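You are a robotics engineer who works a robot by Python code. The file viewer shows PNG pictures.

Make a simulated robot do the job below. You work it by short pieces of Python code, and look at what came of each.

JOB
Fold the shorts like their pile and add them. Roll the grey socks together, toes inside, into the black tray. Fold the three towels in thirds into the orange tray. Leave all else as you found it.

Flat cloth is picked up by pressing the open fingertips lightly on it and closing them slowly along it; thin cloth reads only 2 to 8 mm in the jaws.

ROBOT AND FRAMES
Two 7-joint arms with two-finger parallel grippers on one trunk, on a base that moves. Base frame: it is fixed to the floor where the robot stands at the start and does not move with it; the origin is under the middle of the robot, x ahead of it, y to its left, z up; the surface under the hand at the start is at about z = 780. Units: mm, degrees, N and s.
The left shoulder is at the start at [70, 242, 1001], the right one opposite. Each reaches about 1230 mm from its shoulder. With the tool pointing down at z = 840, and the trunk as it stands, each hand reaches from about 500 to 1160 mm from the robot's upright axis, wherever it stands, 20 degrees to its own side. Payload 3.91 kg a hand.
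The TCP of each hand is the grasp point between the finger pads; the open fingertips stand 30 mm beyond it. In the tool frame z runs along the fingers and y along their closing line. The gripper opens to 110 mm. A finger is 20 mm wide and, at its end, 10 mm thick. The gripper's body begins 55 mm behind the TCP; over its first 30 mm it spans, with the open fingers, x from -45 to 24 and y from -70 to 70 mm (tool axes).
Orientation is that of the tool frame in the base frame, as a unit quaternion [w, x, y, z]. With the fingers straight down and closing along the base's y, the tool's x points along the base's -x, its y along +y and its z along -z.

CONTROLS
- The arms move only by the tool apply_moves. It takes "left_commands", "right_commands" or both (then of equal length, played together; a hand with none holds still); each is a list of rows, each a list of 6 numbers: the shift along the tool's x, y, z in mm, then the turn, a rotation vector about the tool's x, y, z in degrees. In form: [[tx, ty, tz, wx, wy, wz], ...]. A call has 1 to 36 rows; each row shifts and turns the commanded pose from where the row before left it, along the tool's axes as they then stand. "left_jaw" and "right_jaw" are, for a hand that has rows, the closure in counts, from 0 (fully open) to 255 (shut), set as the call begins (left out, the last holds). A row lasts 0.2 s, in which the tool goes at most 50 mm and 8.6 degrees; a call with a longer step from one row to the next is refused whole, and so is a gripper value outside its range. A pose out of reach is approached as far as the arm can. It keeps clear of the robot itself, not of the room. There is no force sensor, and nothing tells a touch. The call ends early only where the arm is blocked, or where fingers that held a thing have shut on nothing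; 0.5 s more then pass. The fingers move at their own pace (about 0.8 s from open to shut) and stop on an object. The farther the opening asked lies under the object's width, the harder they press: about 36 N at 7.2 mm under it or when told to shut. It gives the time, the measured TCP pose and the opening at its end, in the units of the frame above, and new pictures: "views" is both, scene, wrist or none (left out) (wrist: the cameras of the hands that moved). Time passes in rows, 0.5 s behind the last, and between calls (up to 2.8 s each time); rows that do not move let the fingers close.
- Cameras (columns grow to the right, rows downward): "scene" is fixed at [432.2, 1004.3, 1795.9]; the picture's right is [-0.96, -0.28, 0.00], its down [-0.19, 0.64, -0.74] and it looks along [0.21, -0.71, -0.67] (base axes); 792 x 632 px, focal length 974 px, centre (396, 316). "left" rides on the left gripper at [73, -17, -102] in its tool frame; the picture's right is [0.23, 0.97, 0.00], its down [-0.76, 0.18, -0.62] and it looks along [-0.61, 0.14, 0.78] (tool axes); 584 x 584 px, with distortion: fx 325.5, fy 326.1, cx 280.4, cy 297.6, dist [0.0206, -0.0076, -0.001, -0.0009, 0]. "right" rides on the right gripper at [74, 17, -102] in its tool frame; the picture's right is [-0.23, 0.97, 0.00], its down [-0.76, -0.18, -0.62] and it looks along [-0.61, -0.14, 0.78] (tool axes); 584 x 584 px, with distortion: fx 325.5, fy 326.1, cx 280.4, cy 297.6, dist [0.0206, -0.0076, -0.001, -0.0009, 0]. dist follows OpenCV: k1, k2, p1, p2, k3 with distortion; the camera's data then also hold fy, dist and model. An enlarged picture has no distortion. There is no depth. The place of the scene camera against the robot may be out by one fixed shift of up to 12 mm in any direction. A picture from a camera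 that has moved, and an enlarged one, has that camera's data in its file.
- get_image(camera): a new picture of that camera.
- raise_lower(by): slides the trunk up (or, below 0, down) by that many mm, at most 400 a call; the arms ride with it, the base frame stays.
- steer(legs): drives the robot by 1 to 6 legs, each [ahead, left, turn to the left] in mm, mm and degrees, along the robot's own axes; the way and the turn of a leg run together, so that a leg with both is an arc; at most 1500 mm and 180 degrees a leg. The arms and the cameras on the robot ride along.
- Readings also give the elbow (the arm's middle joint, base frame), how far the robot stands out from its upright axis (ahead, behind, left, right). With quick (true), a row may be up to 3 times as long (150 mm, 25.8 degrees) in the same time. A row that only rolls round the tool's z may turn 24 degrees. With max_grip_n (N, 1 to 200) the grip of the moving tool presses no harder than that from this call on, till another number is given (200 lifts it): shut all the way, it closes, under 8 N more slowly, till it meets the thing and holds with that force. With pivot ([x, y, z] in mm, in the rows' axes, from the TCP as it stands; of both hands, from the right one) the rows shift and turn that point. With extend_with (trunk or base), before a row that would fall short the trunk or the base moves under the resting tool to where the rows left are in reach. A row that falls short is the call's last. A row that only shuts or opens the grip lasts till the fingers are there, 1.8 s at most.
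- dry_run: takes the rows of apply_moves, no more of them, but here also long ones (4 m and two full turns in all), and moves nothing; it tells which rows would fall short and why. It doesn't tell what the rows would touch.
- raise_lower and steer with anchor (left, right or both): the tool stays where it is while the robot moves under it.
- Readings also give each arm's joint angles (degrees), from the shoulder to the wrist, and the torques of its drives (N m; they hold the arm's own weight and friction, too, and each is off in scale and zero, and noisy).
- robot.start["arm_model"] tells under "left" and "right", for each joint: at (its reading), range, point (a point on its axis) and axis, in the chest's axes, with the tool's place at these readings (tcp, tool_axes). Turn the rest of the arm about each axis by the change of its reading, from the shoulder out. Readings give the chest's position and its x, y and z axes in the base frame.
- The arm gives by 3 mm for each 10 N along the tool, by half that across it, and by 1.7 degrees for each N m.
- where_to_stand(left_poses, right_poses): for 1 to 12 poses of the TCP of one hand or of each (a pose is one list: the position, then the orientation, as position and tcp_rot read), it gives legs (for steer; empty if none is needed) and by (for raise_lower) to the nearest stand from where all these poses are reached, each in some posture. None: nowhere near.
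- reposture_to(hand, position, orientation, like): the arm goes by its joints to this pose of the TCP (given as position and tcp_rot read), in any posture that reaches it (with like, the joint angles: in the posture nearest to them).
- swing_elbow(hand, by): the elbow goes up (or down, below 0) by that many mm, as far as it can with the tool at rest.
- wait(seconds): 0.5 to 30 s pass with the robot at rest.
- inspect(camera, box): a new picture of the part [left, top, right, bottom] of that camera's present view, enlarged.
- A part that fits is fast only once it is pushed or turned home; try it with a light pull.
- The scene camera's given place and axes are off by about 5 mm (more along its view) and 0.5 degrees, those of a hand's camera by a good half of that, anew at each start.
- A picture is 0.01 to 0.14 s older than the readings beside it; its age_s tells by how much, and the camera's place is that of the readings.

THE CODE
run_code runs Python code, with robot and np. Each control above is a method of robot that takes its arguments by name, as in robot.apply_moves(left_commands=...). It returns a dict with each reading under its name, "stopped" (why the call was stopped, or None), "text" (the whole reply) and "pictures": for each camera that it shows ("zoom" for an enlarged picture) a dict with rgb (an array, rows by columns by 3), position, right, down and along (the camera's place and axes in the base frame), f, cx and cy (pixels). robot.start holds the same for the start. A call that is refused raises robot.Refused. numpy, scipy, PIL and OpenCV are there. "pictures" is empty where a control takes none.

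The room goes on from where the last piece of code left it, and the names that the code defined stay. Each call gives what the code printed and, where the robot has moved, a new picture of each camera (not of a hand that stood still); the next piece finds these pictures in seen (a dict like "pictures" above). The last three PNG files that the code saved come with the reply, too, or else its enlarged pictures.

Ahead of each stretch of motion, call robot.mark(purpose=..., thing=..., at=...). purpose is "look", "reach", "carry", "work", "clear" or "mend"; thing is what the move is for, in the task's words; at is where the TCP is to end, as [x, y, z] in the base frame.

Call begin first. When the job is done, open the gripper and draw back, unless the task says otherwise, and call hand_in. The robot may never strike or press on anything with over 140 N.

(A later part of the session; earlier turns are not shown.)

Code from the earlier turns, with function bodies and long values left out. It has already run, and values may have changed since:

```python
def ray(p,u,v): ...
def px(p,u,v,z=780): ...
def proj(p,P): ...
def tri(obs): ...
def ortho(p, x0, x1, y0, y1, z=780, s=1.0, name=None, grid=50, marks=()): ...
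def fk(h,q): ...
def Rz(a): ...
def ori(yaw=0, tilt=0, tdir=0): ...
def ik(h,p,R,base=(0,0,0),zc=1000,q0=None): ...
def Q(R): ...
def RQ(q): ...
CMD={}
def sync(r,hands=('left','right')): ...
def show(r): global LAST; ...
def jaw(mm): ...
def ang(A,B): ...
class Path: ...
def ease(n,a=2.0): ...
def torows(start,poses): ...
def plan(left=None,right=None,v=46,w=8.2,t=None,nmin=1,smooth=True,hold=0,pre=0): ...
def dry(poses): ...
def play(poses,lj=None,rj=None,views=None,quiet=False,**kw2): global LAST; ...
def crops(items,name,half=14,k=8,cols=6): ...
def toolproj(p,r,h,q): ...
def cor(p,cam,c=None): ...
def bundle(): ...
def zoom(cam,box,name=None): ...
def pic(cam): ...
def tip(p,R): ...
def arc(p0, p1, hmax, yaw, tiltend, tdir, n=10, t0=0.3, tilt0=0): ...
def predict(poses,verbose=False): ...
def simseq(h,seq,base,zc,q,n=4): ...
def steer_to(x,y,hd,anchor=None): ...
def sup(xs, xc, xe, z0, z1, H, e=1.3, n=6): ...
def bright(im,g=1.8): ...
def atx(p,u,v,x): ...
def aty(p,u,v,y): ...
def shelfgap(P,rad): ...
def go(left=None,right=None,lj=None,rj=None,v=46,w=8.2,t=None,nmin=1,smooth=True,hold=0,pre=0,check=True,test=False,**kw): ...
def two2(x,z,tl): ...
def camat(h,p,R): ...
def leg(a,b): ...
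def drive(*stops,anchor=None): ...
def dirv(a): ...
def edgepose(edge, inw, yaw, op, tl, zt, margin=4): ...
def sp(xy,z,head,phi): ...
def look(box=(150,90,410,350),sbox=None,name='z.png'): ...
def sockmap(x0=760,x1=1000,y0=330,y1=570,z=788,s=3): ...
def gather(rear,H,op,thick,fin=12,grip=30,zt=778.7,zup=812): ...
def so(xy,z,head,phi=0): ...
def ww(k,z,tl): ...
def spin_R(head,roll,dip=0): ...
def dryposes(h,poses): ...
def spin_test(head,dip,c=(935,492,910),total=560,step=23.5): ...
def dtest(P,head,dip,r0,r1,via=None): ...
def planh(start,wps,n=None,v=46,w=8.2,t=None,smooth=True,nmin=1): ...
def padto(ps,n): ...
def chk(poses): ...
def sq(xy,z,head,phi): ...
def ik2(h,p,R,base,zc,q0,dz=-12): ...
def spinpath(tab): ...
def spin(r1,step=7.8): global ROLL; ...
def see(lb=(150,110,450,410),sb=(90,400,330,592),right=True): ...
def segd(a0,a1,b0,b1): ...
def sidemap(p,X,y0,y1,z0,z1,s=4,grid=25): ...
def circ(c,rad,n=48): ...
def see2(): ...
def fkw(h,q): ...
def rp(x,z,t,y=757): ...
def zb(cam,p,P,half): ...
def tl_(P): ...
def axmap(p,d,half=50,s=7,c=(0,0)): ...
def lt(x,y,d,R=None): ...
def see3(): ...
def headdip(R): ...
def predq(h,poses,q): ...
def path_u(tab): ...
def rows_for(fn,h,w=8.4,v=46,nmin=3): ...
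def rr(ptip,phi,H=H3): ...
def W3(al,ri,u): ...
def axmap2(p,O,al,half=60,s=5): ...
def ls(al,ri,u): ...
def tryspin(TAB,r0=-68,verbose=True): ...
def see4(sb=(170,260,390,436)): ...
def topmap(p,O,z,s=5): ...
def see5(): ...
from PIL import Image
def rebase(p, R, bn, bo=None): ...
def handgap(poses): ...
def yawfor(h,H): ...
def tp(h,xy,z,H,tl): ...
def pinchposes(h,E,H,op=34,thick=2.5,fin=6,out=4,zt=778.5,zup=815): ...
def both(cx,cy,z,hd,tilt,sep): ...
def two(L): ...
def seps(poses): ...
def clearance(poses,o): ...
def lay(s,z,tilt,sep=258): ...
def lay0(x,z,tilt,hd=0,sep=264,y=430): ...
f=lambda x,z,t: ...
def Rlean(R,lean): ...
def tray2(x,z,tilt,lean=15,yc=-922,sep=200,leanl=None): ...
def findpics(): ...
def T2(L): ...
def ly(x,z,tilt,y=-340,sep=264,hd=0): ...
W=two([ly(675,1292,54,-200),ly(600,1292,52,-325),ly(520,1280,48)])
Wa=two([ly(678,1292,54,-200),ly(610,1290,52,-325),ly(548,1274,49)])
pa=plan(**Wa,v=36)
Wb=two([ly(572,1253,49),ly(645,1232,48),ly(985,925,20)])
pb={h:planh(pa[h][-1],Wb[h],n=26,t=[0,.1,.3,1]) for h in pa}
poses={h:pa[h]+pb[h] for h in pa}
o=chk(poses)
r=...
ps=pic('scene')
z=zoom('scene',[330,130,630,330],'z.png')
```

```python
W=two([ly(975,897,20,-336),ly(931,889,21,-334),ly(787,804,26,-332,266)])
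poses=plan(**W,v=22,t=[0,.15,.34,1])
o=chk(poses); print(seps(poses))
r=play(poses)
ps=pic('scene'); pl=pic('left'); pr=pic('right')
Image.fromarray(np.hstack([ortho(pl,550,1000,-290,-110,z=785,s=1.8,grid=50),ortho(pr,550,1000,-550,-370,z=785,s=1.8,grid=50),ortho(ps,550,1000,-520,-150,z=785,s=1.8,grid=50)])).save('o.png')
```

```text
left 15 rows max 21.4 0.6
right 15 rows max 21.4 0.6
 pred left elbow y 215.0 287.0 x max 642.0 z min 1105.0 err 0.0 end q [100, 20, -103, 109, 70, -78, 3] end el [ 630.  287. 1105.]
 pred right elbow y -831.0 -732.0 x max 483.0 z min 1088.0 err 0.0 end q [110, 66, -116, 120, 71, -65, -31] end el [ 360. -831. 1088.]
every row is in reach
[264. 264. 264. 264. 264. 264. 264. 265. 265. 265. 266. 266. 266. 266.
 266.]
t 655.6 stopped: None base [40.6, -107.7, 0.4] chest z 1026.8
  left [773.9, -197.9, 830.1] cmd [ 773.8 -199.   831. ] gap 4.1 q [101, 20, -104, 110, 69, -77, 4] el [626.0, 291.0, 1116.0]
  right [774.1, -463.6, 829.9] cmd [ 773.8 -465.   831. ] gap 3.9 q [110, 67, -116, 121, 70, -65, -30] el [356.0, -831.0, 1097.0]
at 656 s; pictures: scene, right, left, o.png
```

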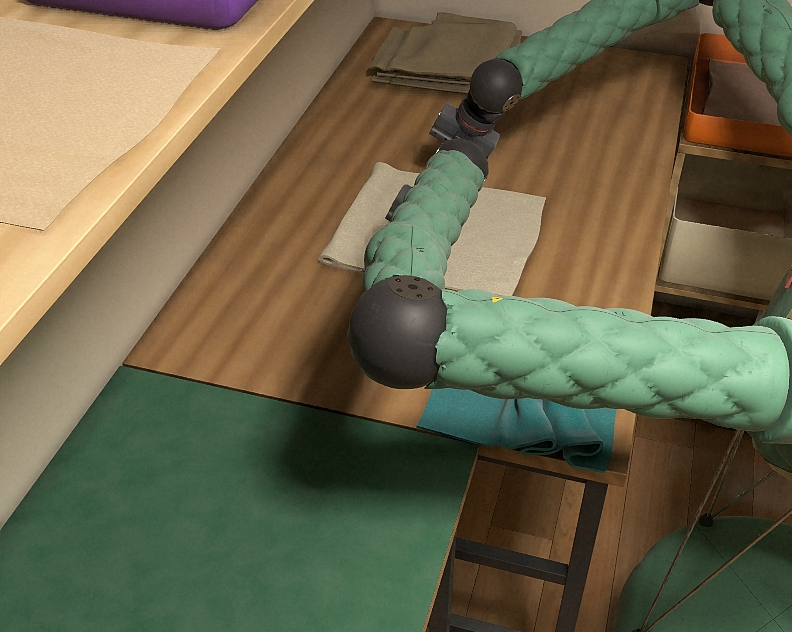

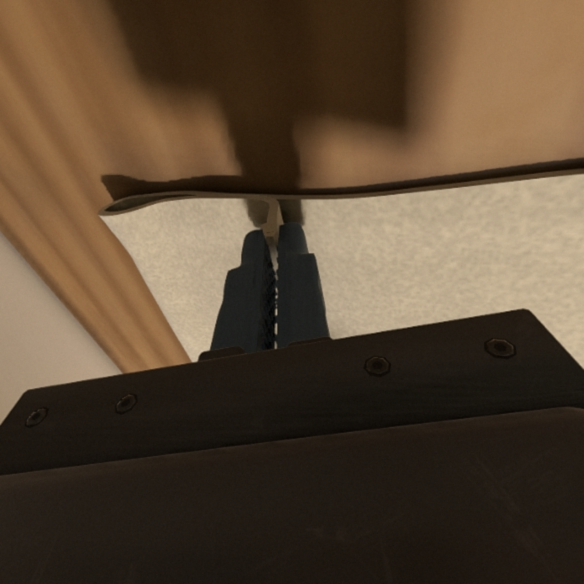

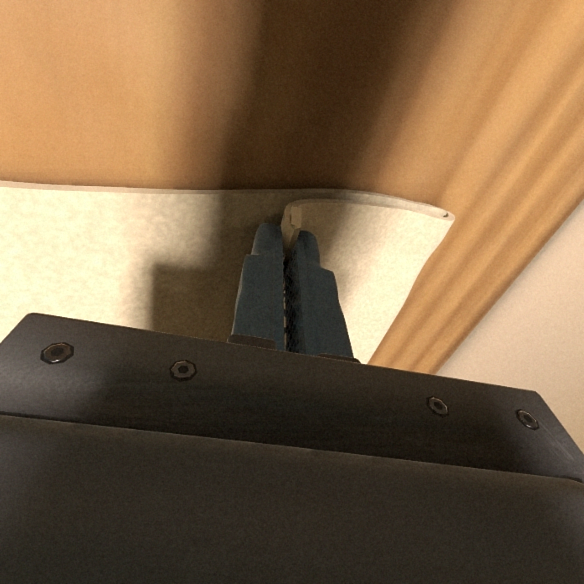

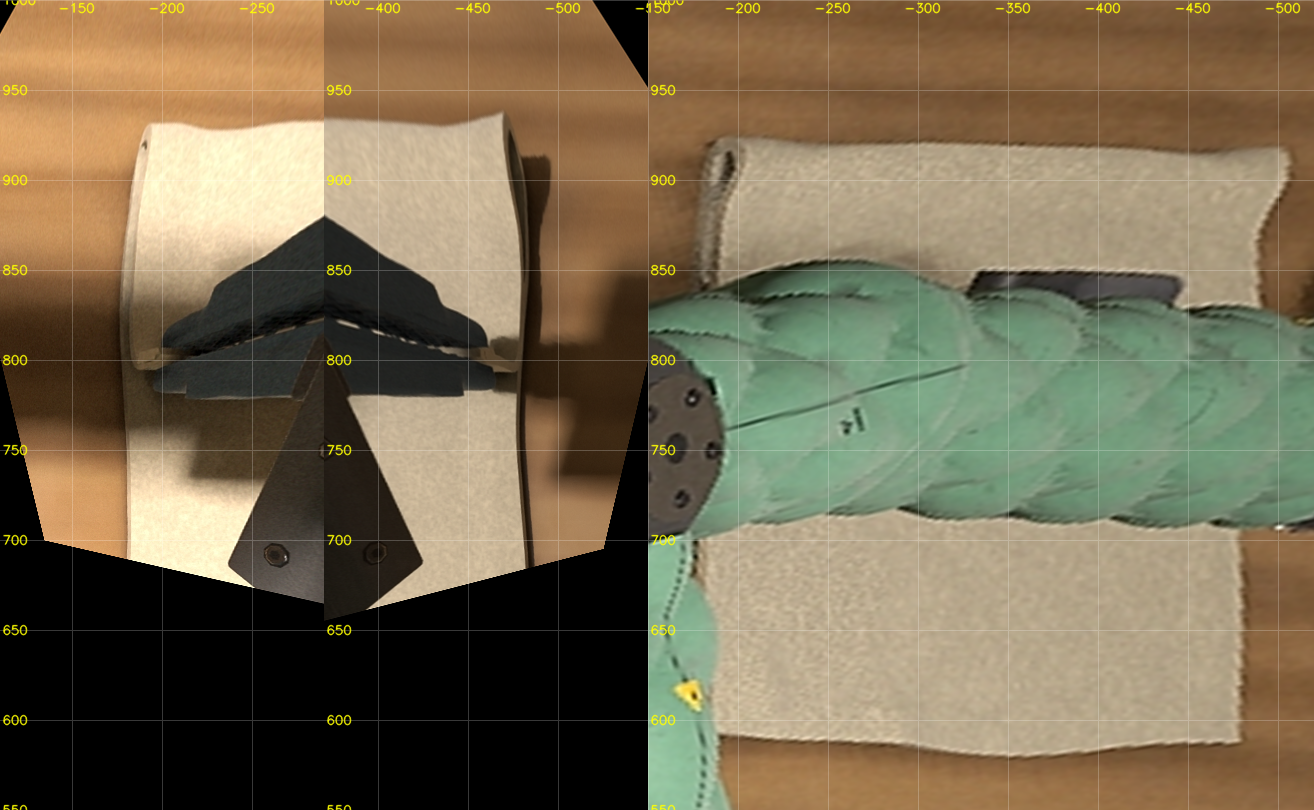

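```python
robot.mark(purpose='clear',thing='cream towel',at=[740,-332,880])
r=go(**two([ly(779,815,26,-332,266),ly(745,850,12,-332,266)]),lj=48,rj=48,v=14,t=[0,.4,1],pre=2,check=False)
ps=pic('scene'); pl=pic('left'); pr=pic('right')
z=zb('left',pl,(770,-185,788),70); z2=zb('right',pr,(770,-478,788),70)
Image.fromarray(np.hstack([z['rgb'],z2['rgb']])).save('z.png')
Image.fromarray(np.hstack([ortho(pl,550,1000,-290,-110,z=785,s=1.8,grid=50),ortho(pr,550,1000,-550,-370,z=785,s=1.8,grid=50),ortho(ps,550,1000,-520,-150,z=785,s=1.8,grid=50)])).save('o.png')
```

```text
t 658.5 stopped: None base [40.6, -107.7, 0.4] chest z 1026.8
  left [738.8, -197.9, 879.1] cmd [ 738.8 -199.   879.3] gap 48.3 q [102, 21, -98, 109, 87, -82, -2] el [621.0, 298.0, 1127.0]
  right [738.3, -463.8, 878.8] cmd [ 738.8 -465.   879.3] gap 47.6 q [116, 66, -116, 120, 88, -76, -36] el [353.0, -828.0, 1123.0]
at 658 s; pictures: scene, right, left, z.png, o.png
```

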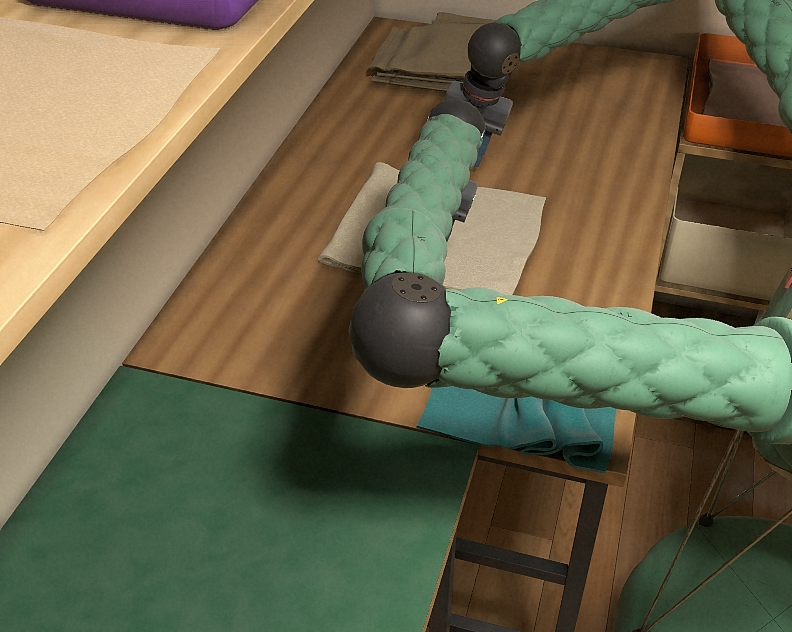

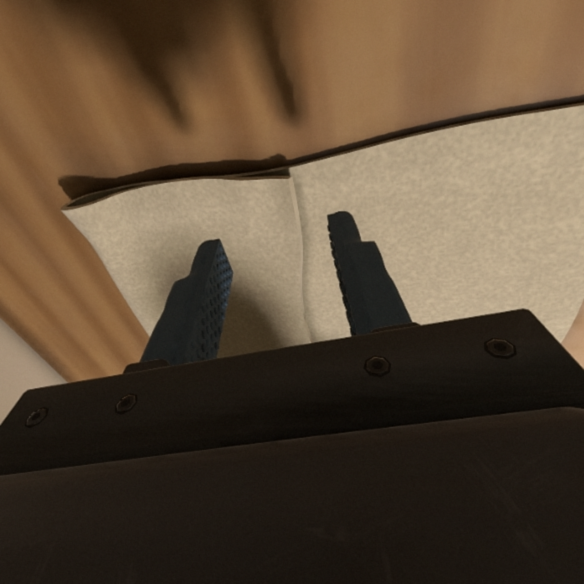

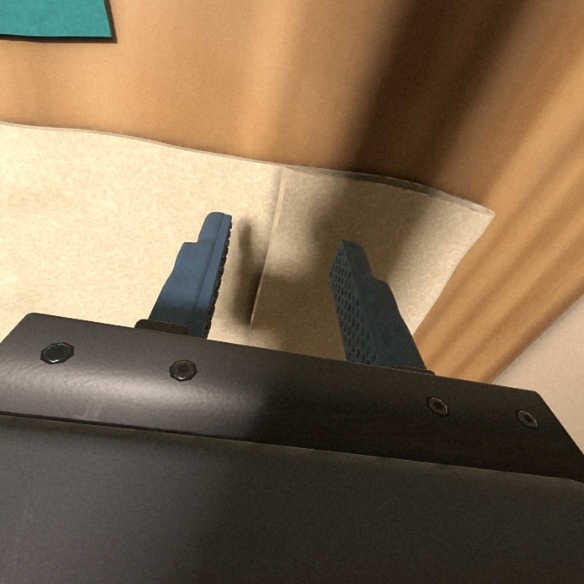

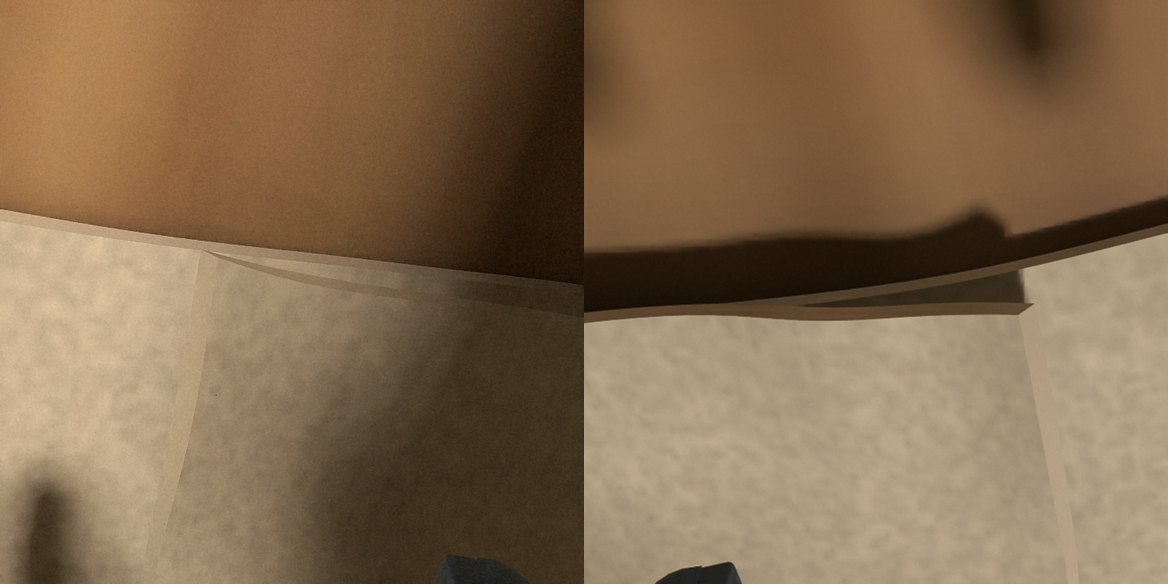

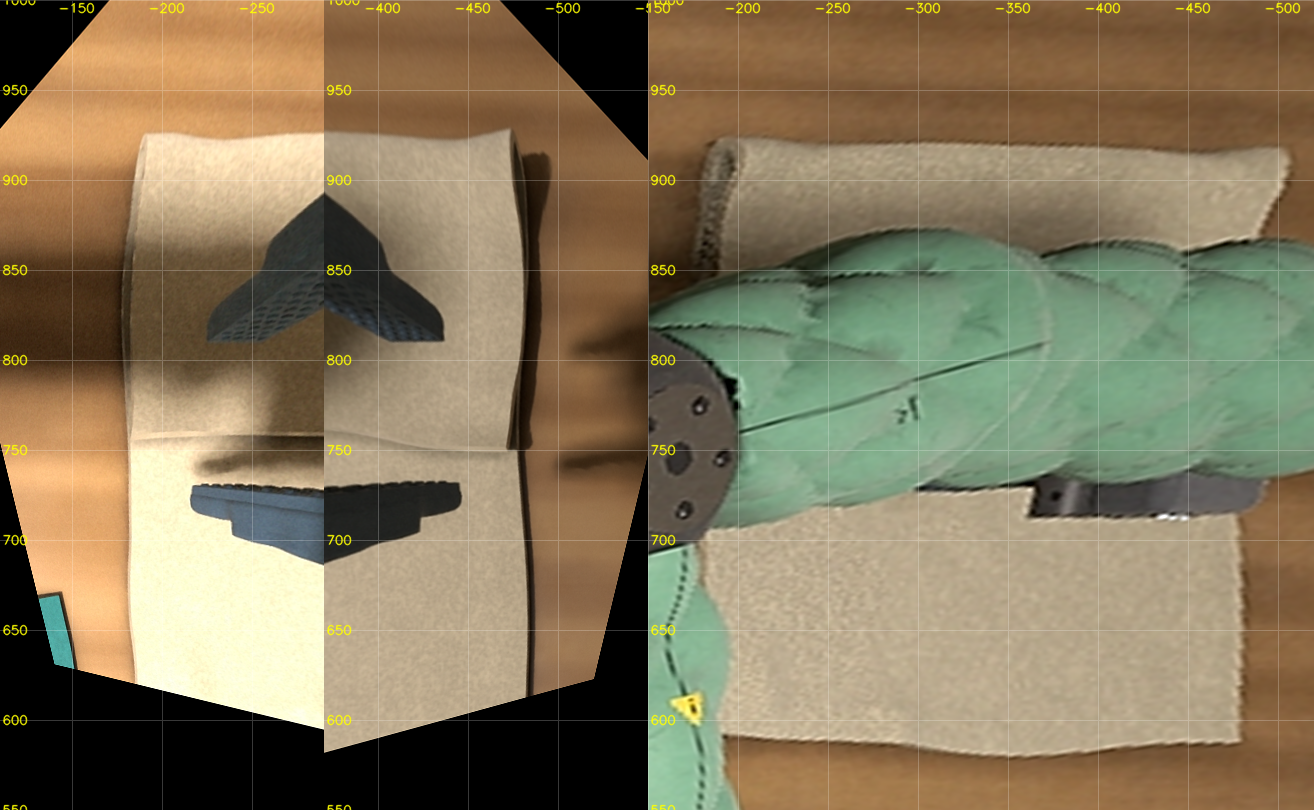

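```python
robot.mark(purpose='reach',thing='cream towel',at=[603,-333,810])
r=go(left=[tp('left',(606,-201),830,0,3)],right=[tp('right',(602,-466),830,0,3)],v=34,lj=35,rj=35)
pl=pic('left'); pr=pic('right')
Image.fromarray(np.hstack([ortho(pl,550,690,-260,-140,z=783,s=4,grid=20),ortho(pr,550,690,-530,-410,z=783,s=4,grid=20)])).save('o.png')
```

```text
pred left elbow y 294.0 297.0 x max 627.0 z min 1109.0 err 0.0 end q [100, 21, -96, 120, 94, -83, 8] end el [ 627.  295. 1109.]
 pred right elbow y -861.0 -829.0 x max 354.0 z min 1084.0 err 0.0 end q [118, 75, -117, 133, 93, -84, -33] end el [ 286. -861. 1084.]
t 660.3 stopped: None base [40.6, -107.6, 0.4] chest z 1027.5
  left [604.0, -199.7, 859.6] cmd [ 604.4 -201.   860. ] gap 35.4 q [100, 21, -97, 121, 93, -83, 9] el [623.0, 299.0, 1118.0]
  right [600.0, -464.9, 858.7] cmd [ 600.4 -466.   860. ] gap 35.4 q [117, 75, -116, 134, 92, -84, -32] el [282.0, -862.0, 1091.0]
at 660 s; pictures: scene, right, left, o.png
```

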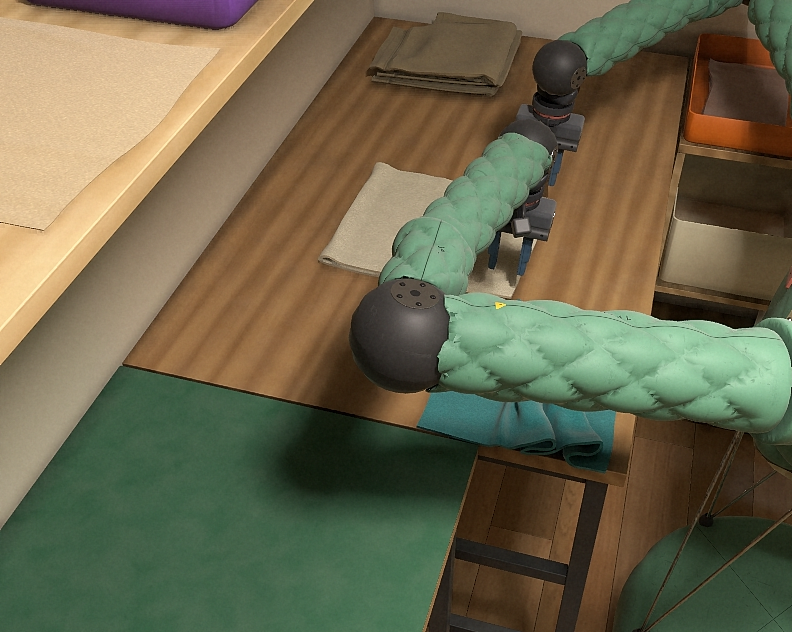

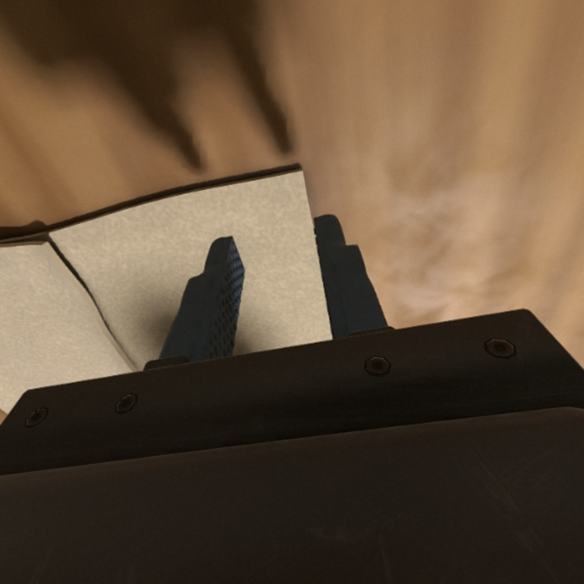

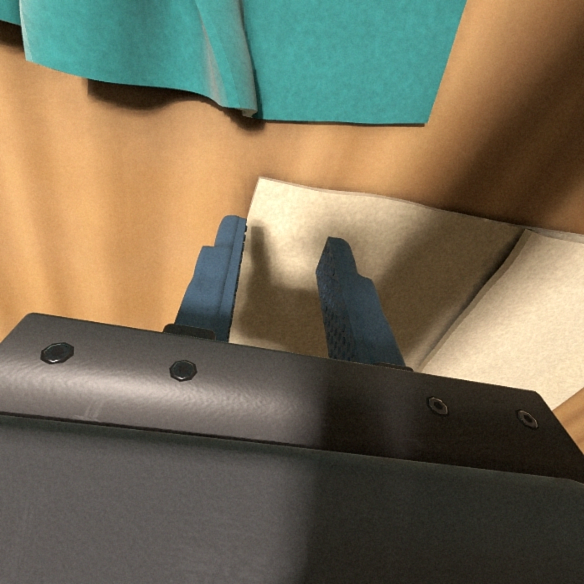

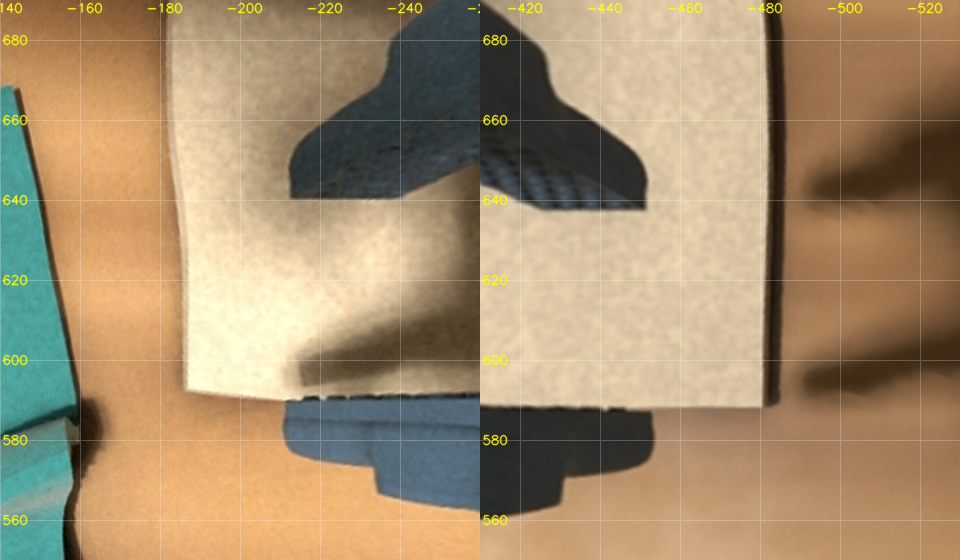

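```python
PL=pinchposes('left',(590.5,-201),-3,op=35,thick=2.8); PR=pinchposes('right',(588.3,-466.5),0,op=35,thick=2.8)
r=go(left=[PL[0],PL[1]],right=[PR[0],PR[1]],v=20,t=[0,.35,1],quiet=True)
print('press',[round(r[h+'_position'][2]-CMD[h][0][2],1) for h in('left','right')])
r=go(left=[PL[2]],right=[PR[2]],lj=0,rj=0,nmin=2,hold=3,check=False,max_grip_n=30)
z=zoom('left',[190,150,350,310]); z2=zoom('right',[200,150,360,310])
Image.fromarray(np.hstack([z['rgb'],z2['rgb']])).save('z.png')
```

```text
pred left elbow y 291.0 294.0 x max 632.0 z min 1083.0 err 0.0 end q [97, 20, -100, 121, 89, -81, 7] end el [ 632.  291. 1083.]
 pred right elbow y -862.0 -862.0 x max 289.0 z min 1070.0 err 0.0 end q [113, 75, -119, 133, 88, -80, -32] end el [ 289. -862. 1070.]
press [np.float64(1.9), np.float64(2.0)]
t 663.2 stopped: None base [40.7, -107.7, 0.4] chest z 1027.5
  left [611.9, -200.9, 811.9] cmd [ 611.  -202.1  809.7] gap 3.9 q [99, 20, -101, 122, 82, -80, 10] el [628.0, 291.0, 1101.0]
  right [609.8, -465.1, 811.8] cmd [ 608.9 -466.5  809.7] gap 4.1 q [114, 76, -120, 135, 81, -76, -30] el [280.0, -863.0, 1078.0]
at 663 s; pictures: scene, right, left, z.png
```

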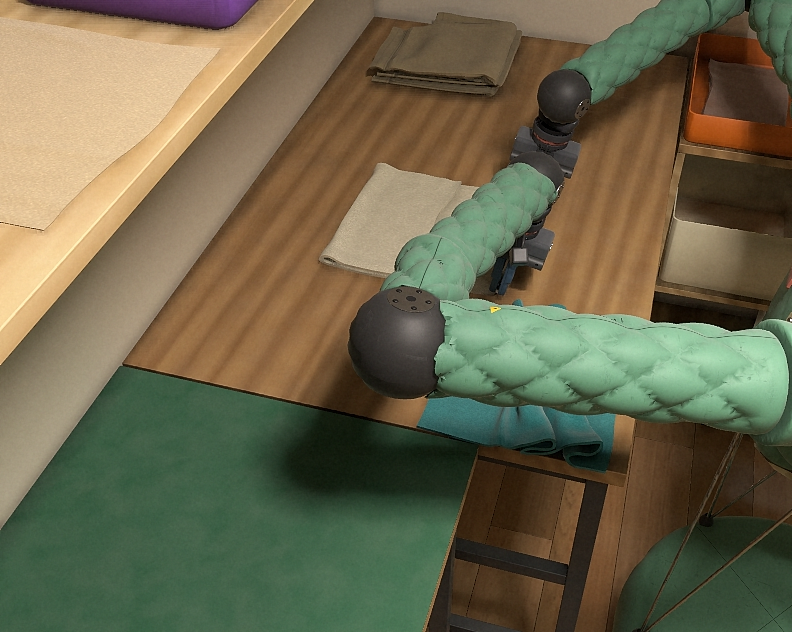

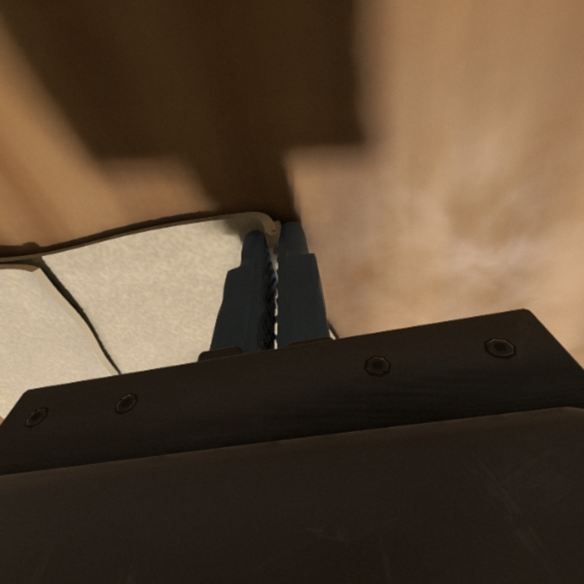

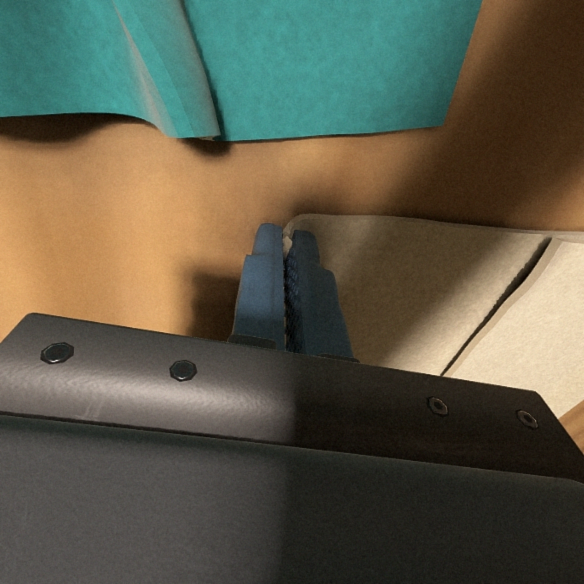

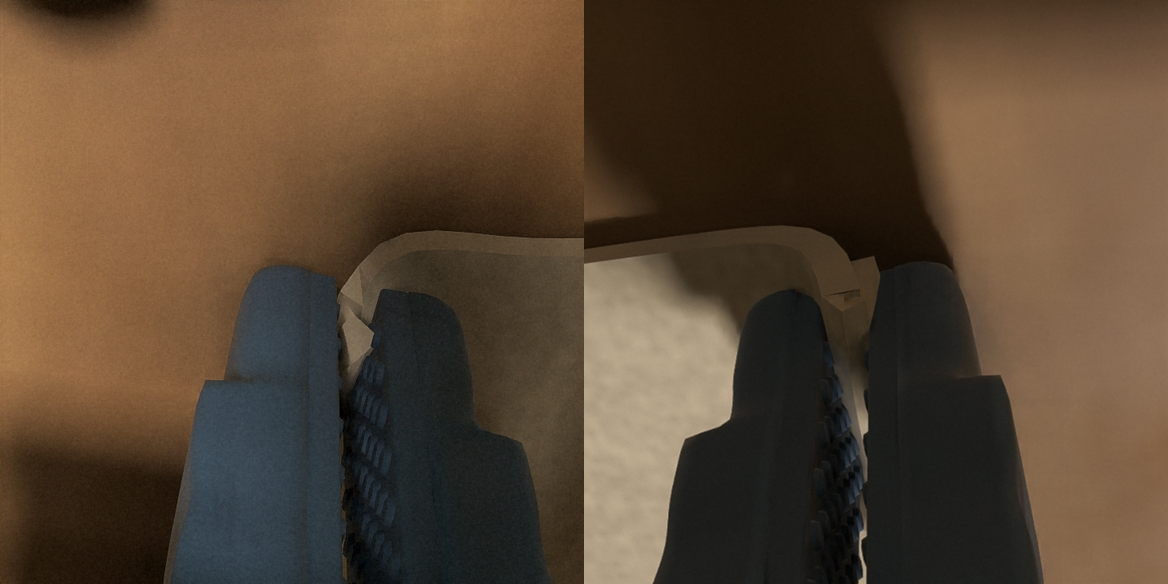

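```python
robot.mark(purpose='work',thing='cream towel',at=[896,-333,833])
f=lambda x,z,t:(x,-333,z,0,t,265)
W=two([f(648,818,6),f(722,882,-2),f(775,887,-10),f(883,806,-25)])
poses=plan(**W,v=26,t=[0,.14,.45,.6,1])
o=chk(poses); print(seps(poses),clearance(poses,o))
r=play(poses)
ps=pic('scene'); pl=pic('left'); pr=pic('right')
Image.fromarray(np.hstack([ortho(pl,700,1000,-290,-110,z=787,s=2.2,grid=50),ortho(pr,700,1000,-550,-370,z=787,s=2.2,grid=50),ortho(ps,700,1000,-520,-150,z=787,s=2.2,grid=50)])).save('o.png')
```

```text
left 18 rows max 25.4 3.3
right 18 rows max 25.4 3.3
 pred left elbow y 184.0 297.0 x max 657.0 z min 1029.0 err 0.0 end q [91, 9, -94, 64, 114, -101, -34] end el [ 657.  184. 1029.]
 pred right elbow y -864.0 -685.0 x max 537.0 z min 1070.0 err 0.0 end q [104, 42, -116, 76, 117, -99, -60] end el [ 537. -685. 1106.]
every row is in reach
[264. 265. 265. 265. 265. 265. 265. 265. 265. 265. 265. 265. 265. 265.
 265. 265. 265. 265.] [190. 190.]
t 667.5 stopped: None base [40.6, -107.7, 0.4] chest z 1027.9
  left [895.7, -199.6, 833.0] cmd [ 895.7 -200.5  833.2] gap 3.0 q [92, 10, -95, 66, 114, -100, -33] el [652.0, 194.0, 1044.0]
  right [895.0, -464.5, 832.4] cmd [ 895.7 -465.5  833.2] gap 3.9 q [105, 43, -116, 79, 117, -98, -59] el [529.0, -689.0, 1122.0]
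at 668 s; pictures: scene, right, left, o.png
```

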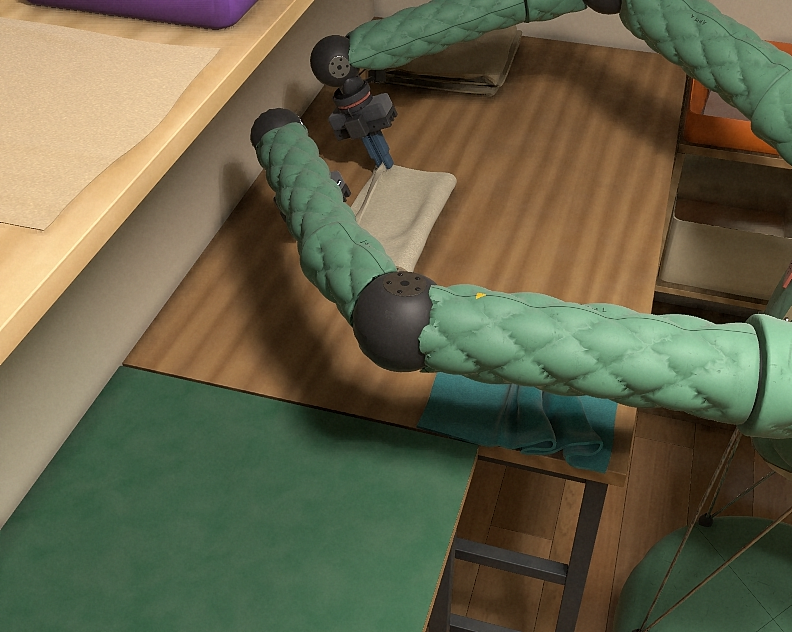

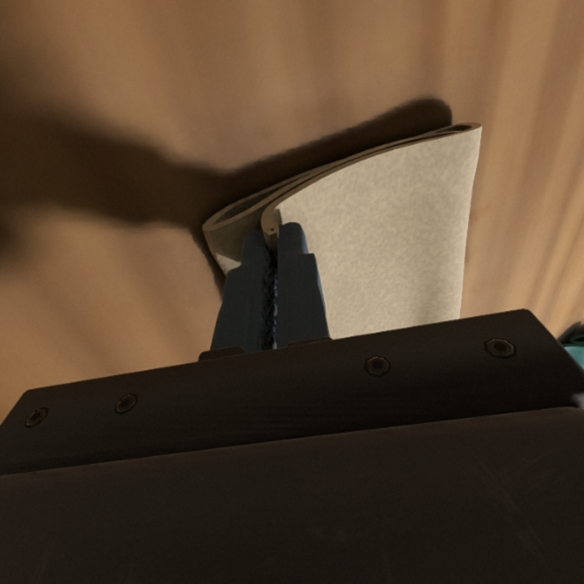

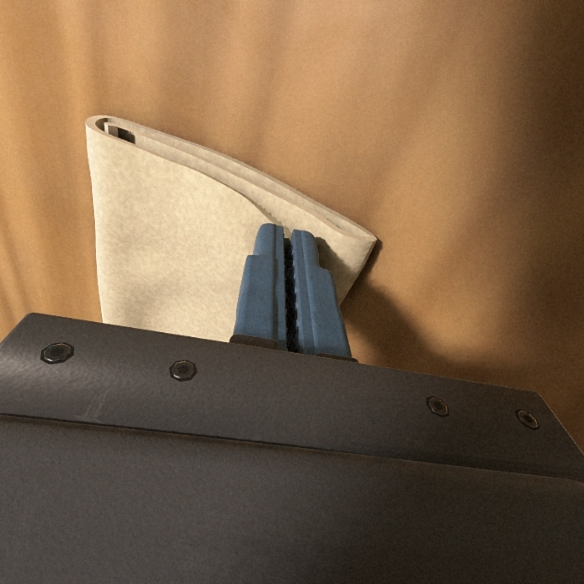

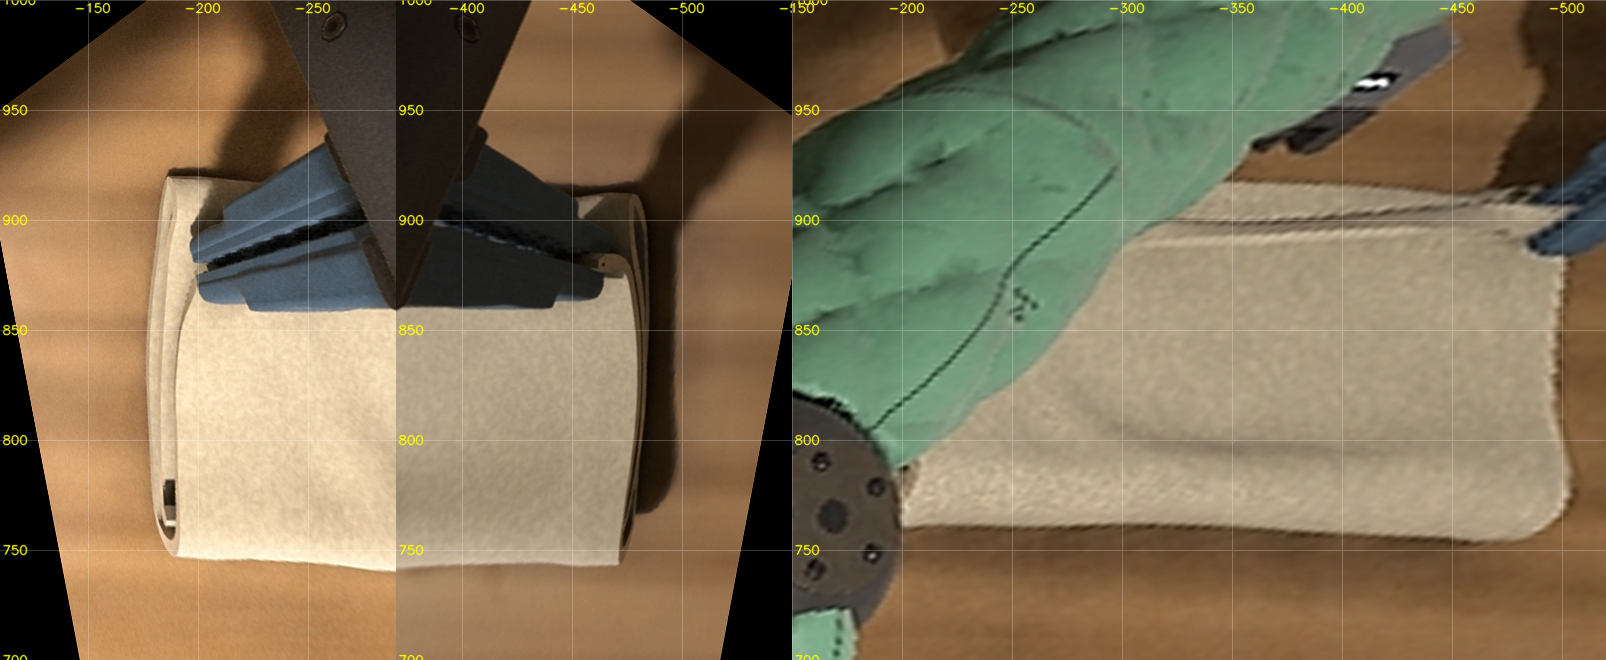

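```python
robot.mark(purpose='clear',thing='cream towel',at=[910,-333,877])
W=two([f(889,817,-25),f(905,848,-12)])
r=go(**W,lj=48,rj=48,v=12,t=[0,.45,1],pre=2,check=False)
ps=pic('scene'); pl=pic('left'); pr=pic('right')
z=zb('left',pl,(890,-185,788),70); z2=zb('right',pr,(890,-480,788),70)
Image.fromarray(np.hstack([z['rgb'],z2['rgb']])).save('z.png')
Image.fromarray(np.hstack([ortho(pl,700,1000,-290,-110,z=789,s=2.2,grid=50),ortho(pr,700,1000,-550,-370,z=789,s=2.2,grid=50),ortho(ps,700,1000,-520,-150,z=789,s=2.2,grid=50)])).save('o.png')
```

```text
t 671.0 stopped: None base [40.6, -107.7, 0.4] chest z 1027.2
  left [911.0, -199.5, 877.6] cmd [ 911.2 -200.5  877.3] gap 47.4 q [96, 11, -95, 71, 107, -94, -31] el [648.0, 211.0, 1086.0]
  right [910.8, -464.4, 876.7] cmd [ 911.2 -465.5  877.3] gap 47.8 q [109, 45, -115, 83, 111, -90, -57] el [508.0, -707.0, 1145.0]
at 671 s; pictures: scene, right, left, z.png, o.png
```

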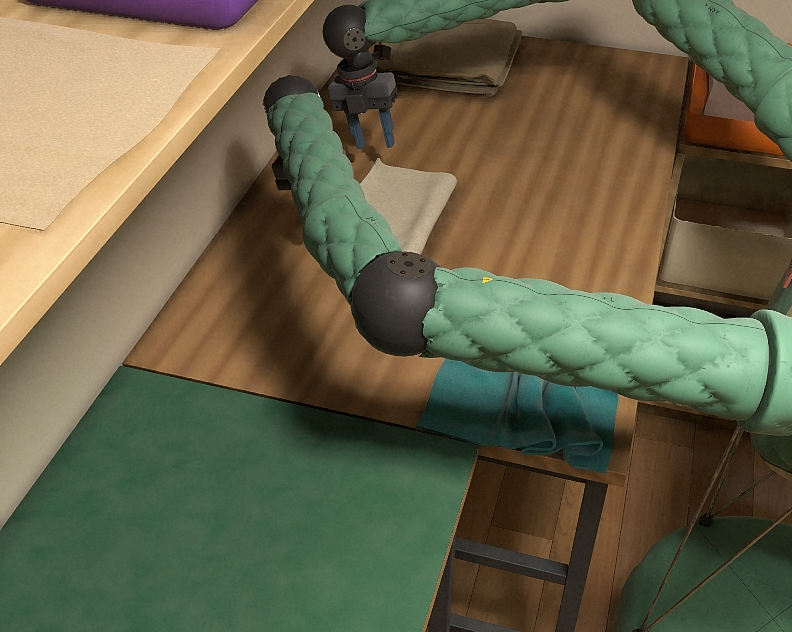

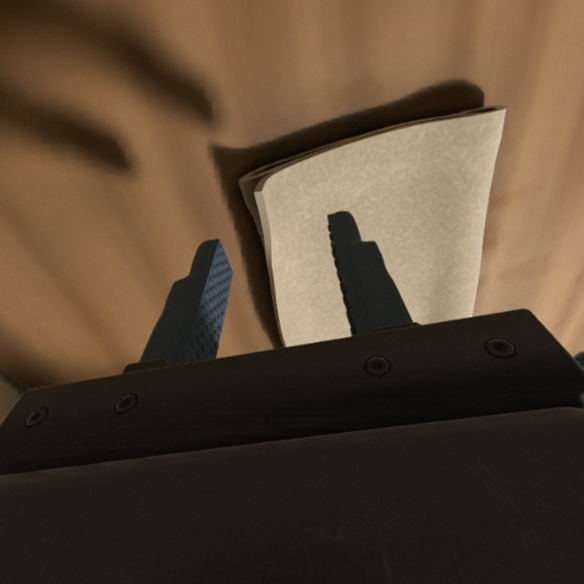

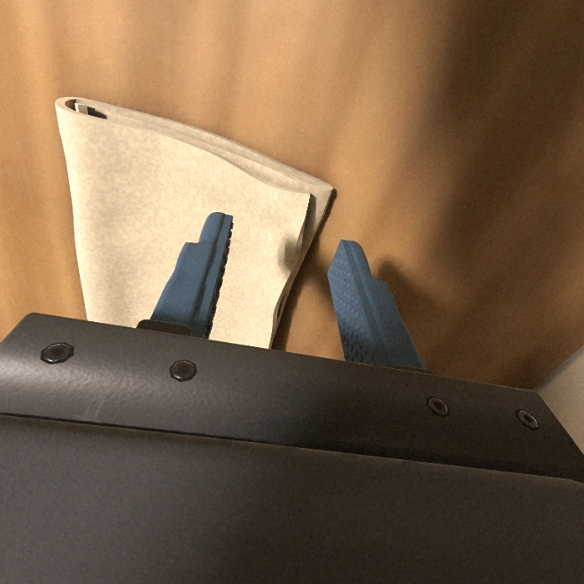

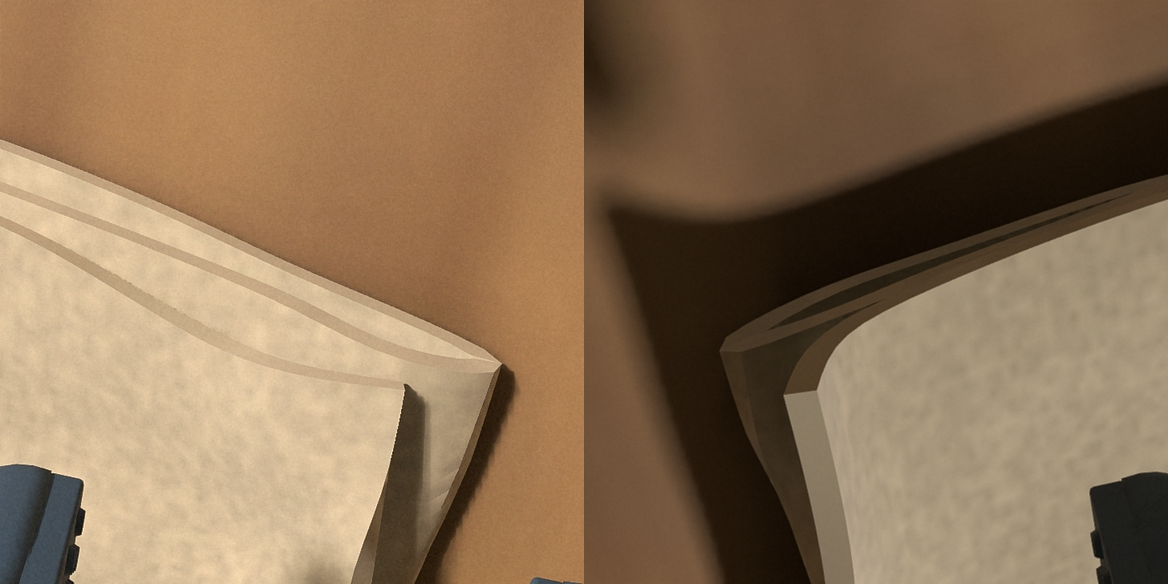

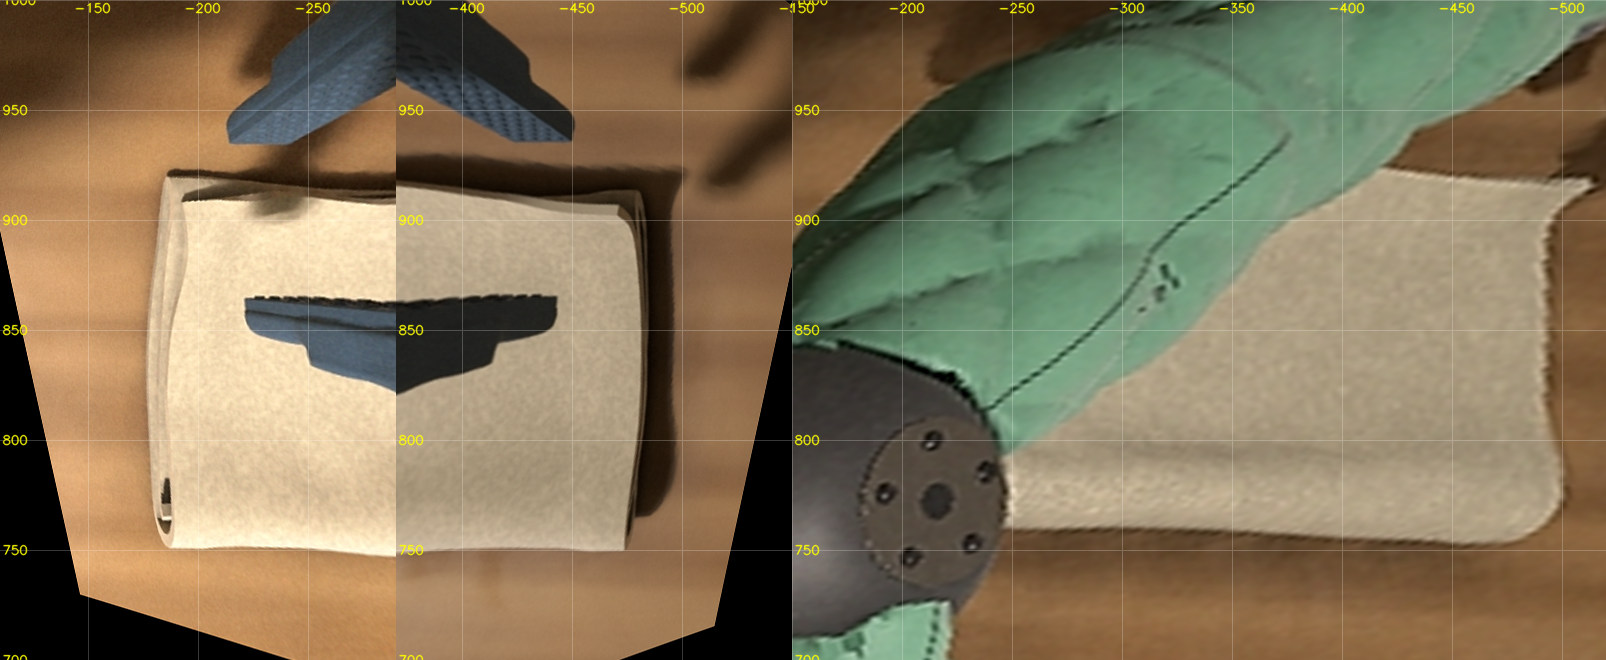

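```python
PL=pinchposes('left',(918,-227),180,op=46,thick=7,fin=14,out=5,zup=820); PR=pinchposes('right',(916,-435),180,op=46,thick=7,fin=14,out=5,zup=820)
robot.mark(purpose='reach',thing='cream towel',at=[900,-331,812])
r=go(left=[PL[0],PL[1]],right=[PR[0],PR[1]],v=18,t=[0,.55,1],quiet=True)
print('press',[round(r[h+'_position'][2]-CMD[h][0][2],1) for h in('left','right')])
z=zoom('left',[170,130,370,330]); z2=zoom('right',[180,130,380,330])
Image.fromarray(np.hstack([z['rgb'],z2['rgb']])).save('z.png')
pr_=[r[h+'_position'][2]-CMD[h][0][2] for h in('left','right')]
if max(pr_)<4:
    r=go(left=[PL[2]],right=[PR[2]],lj=0,rj=0,nmin=2,hold=3,check=False,max_grip_n=30)
    z=zoom('left',[170,110,370,310]); z2=zoom('right',[180,110,380,310])
    Image.fromarray(np.hstack([z['rgb'],z2['rgb']])).save('z2.png')
```

```text
pred left elbow y 191.0 199.0 x max 656.0 z min 1047.0 err 0.0 end q [93, 9, -98, 71, 102, -88, -29] end el [ 656.  191. 1047.]
 pred right elbow y -706.0 -703.0 x max 519.0 z min 1110.0 err 0.0 end q [105, 45, -116, 86, 107, -82, -53] end el [ 519. -705. 1110.]
press [np.float64(2.5), np.float64(2.9)]
t 674.3 stopped: None base [40.6, -107.6, 0.4] chest z 1027.0
  left [893.8, -226.3, 815.9] cmd [ 893.7 -227.   811.4] gap 9.4 q [92, 9, -96, 70, 106, -92, -30] el [653.0, 191.0, 1046.1]
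  right [892.9, -432.6, 816.9] cmd [ 891.7 -435.   811.4] gap 8.7 q [105, 44, -116, 85, 111, -87, -54] el [521.0, -698.0, 1121.0]
at 674 s; pictures: scene, right, left, z.png, z2.png
```

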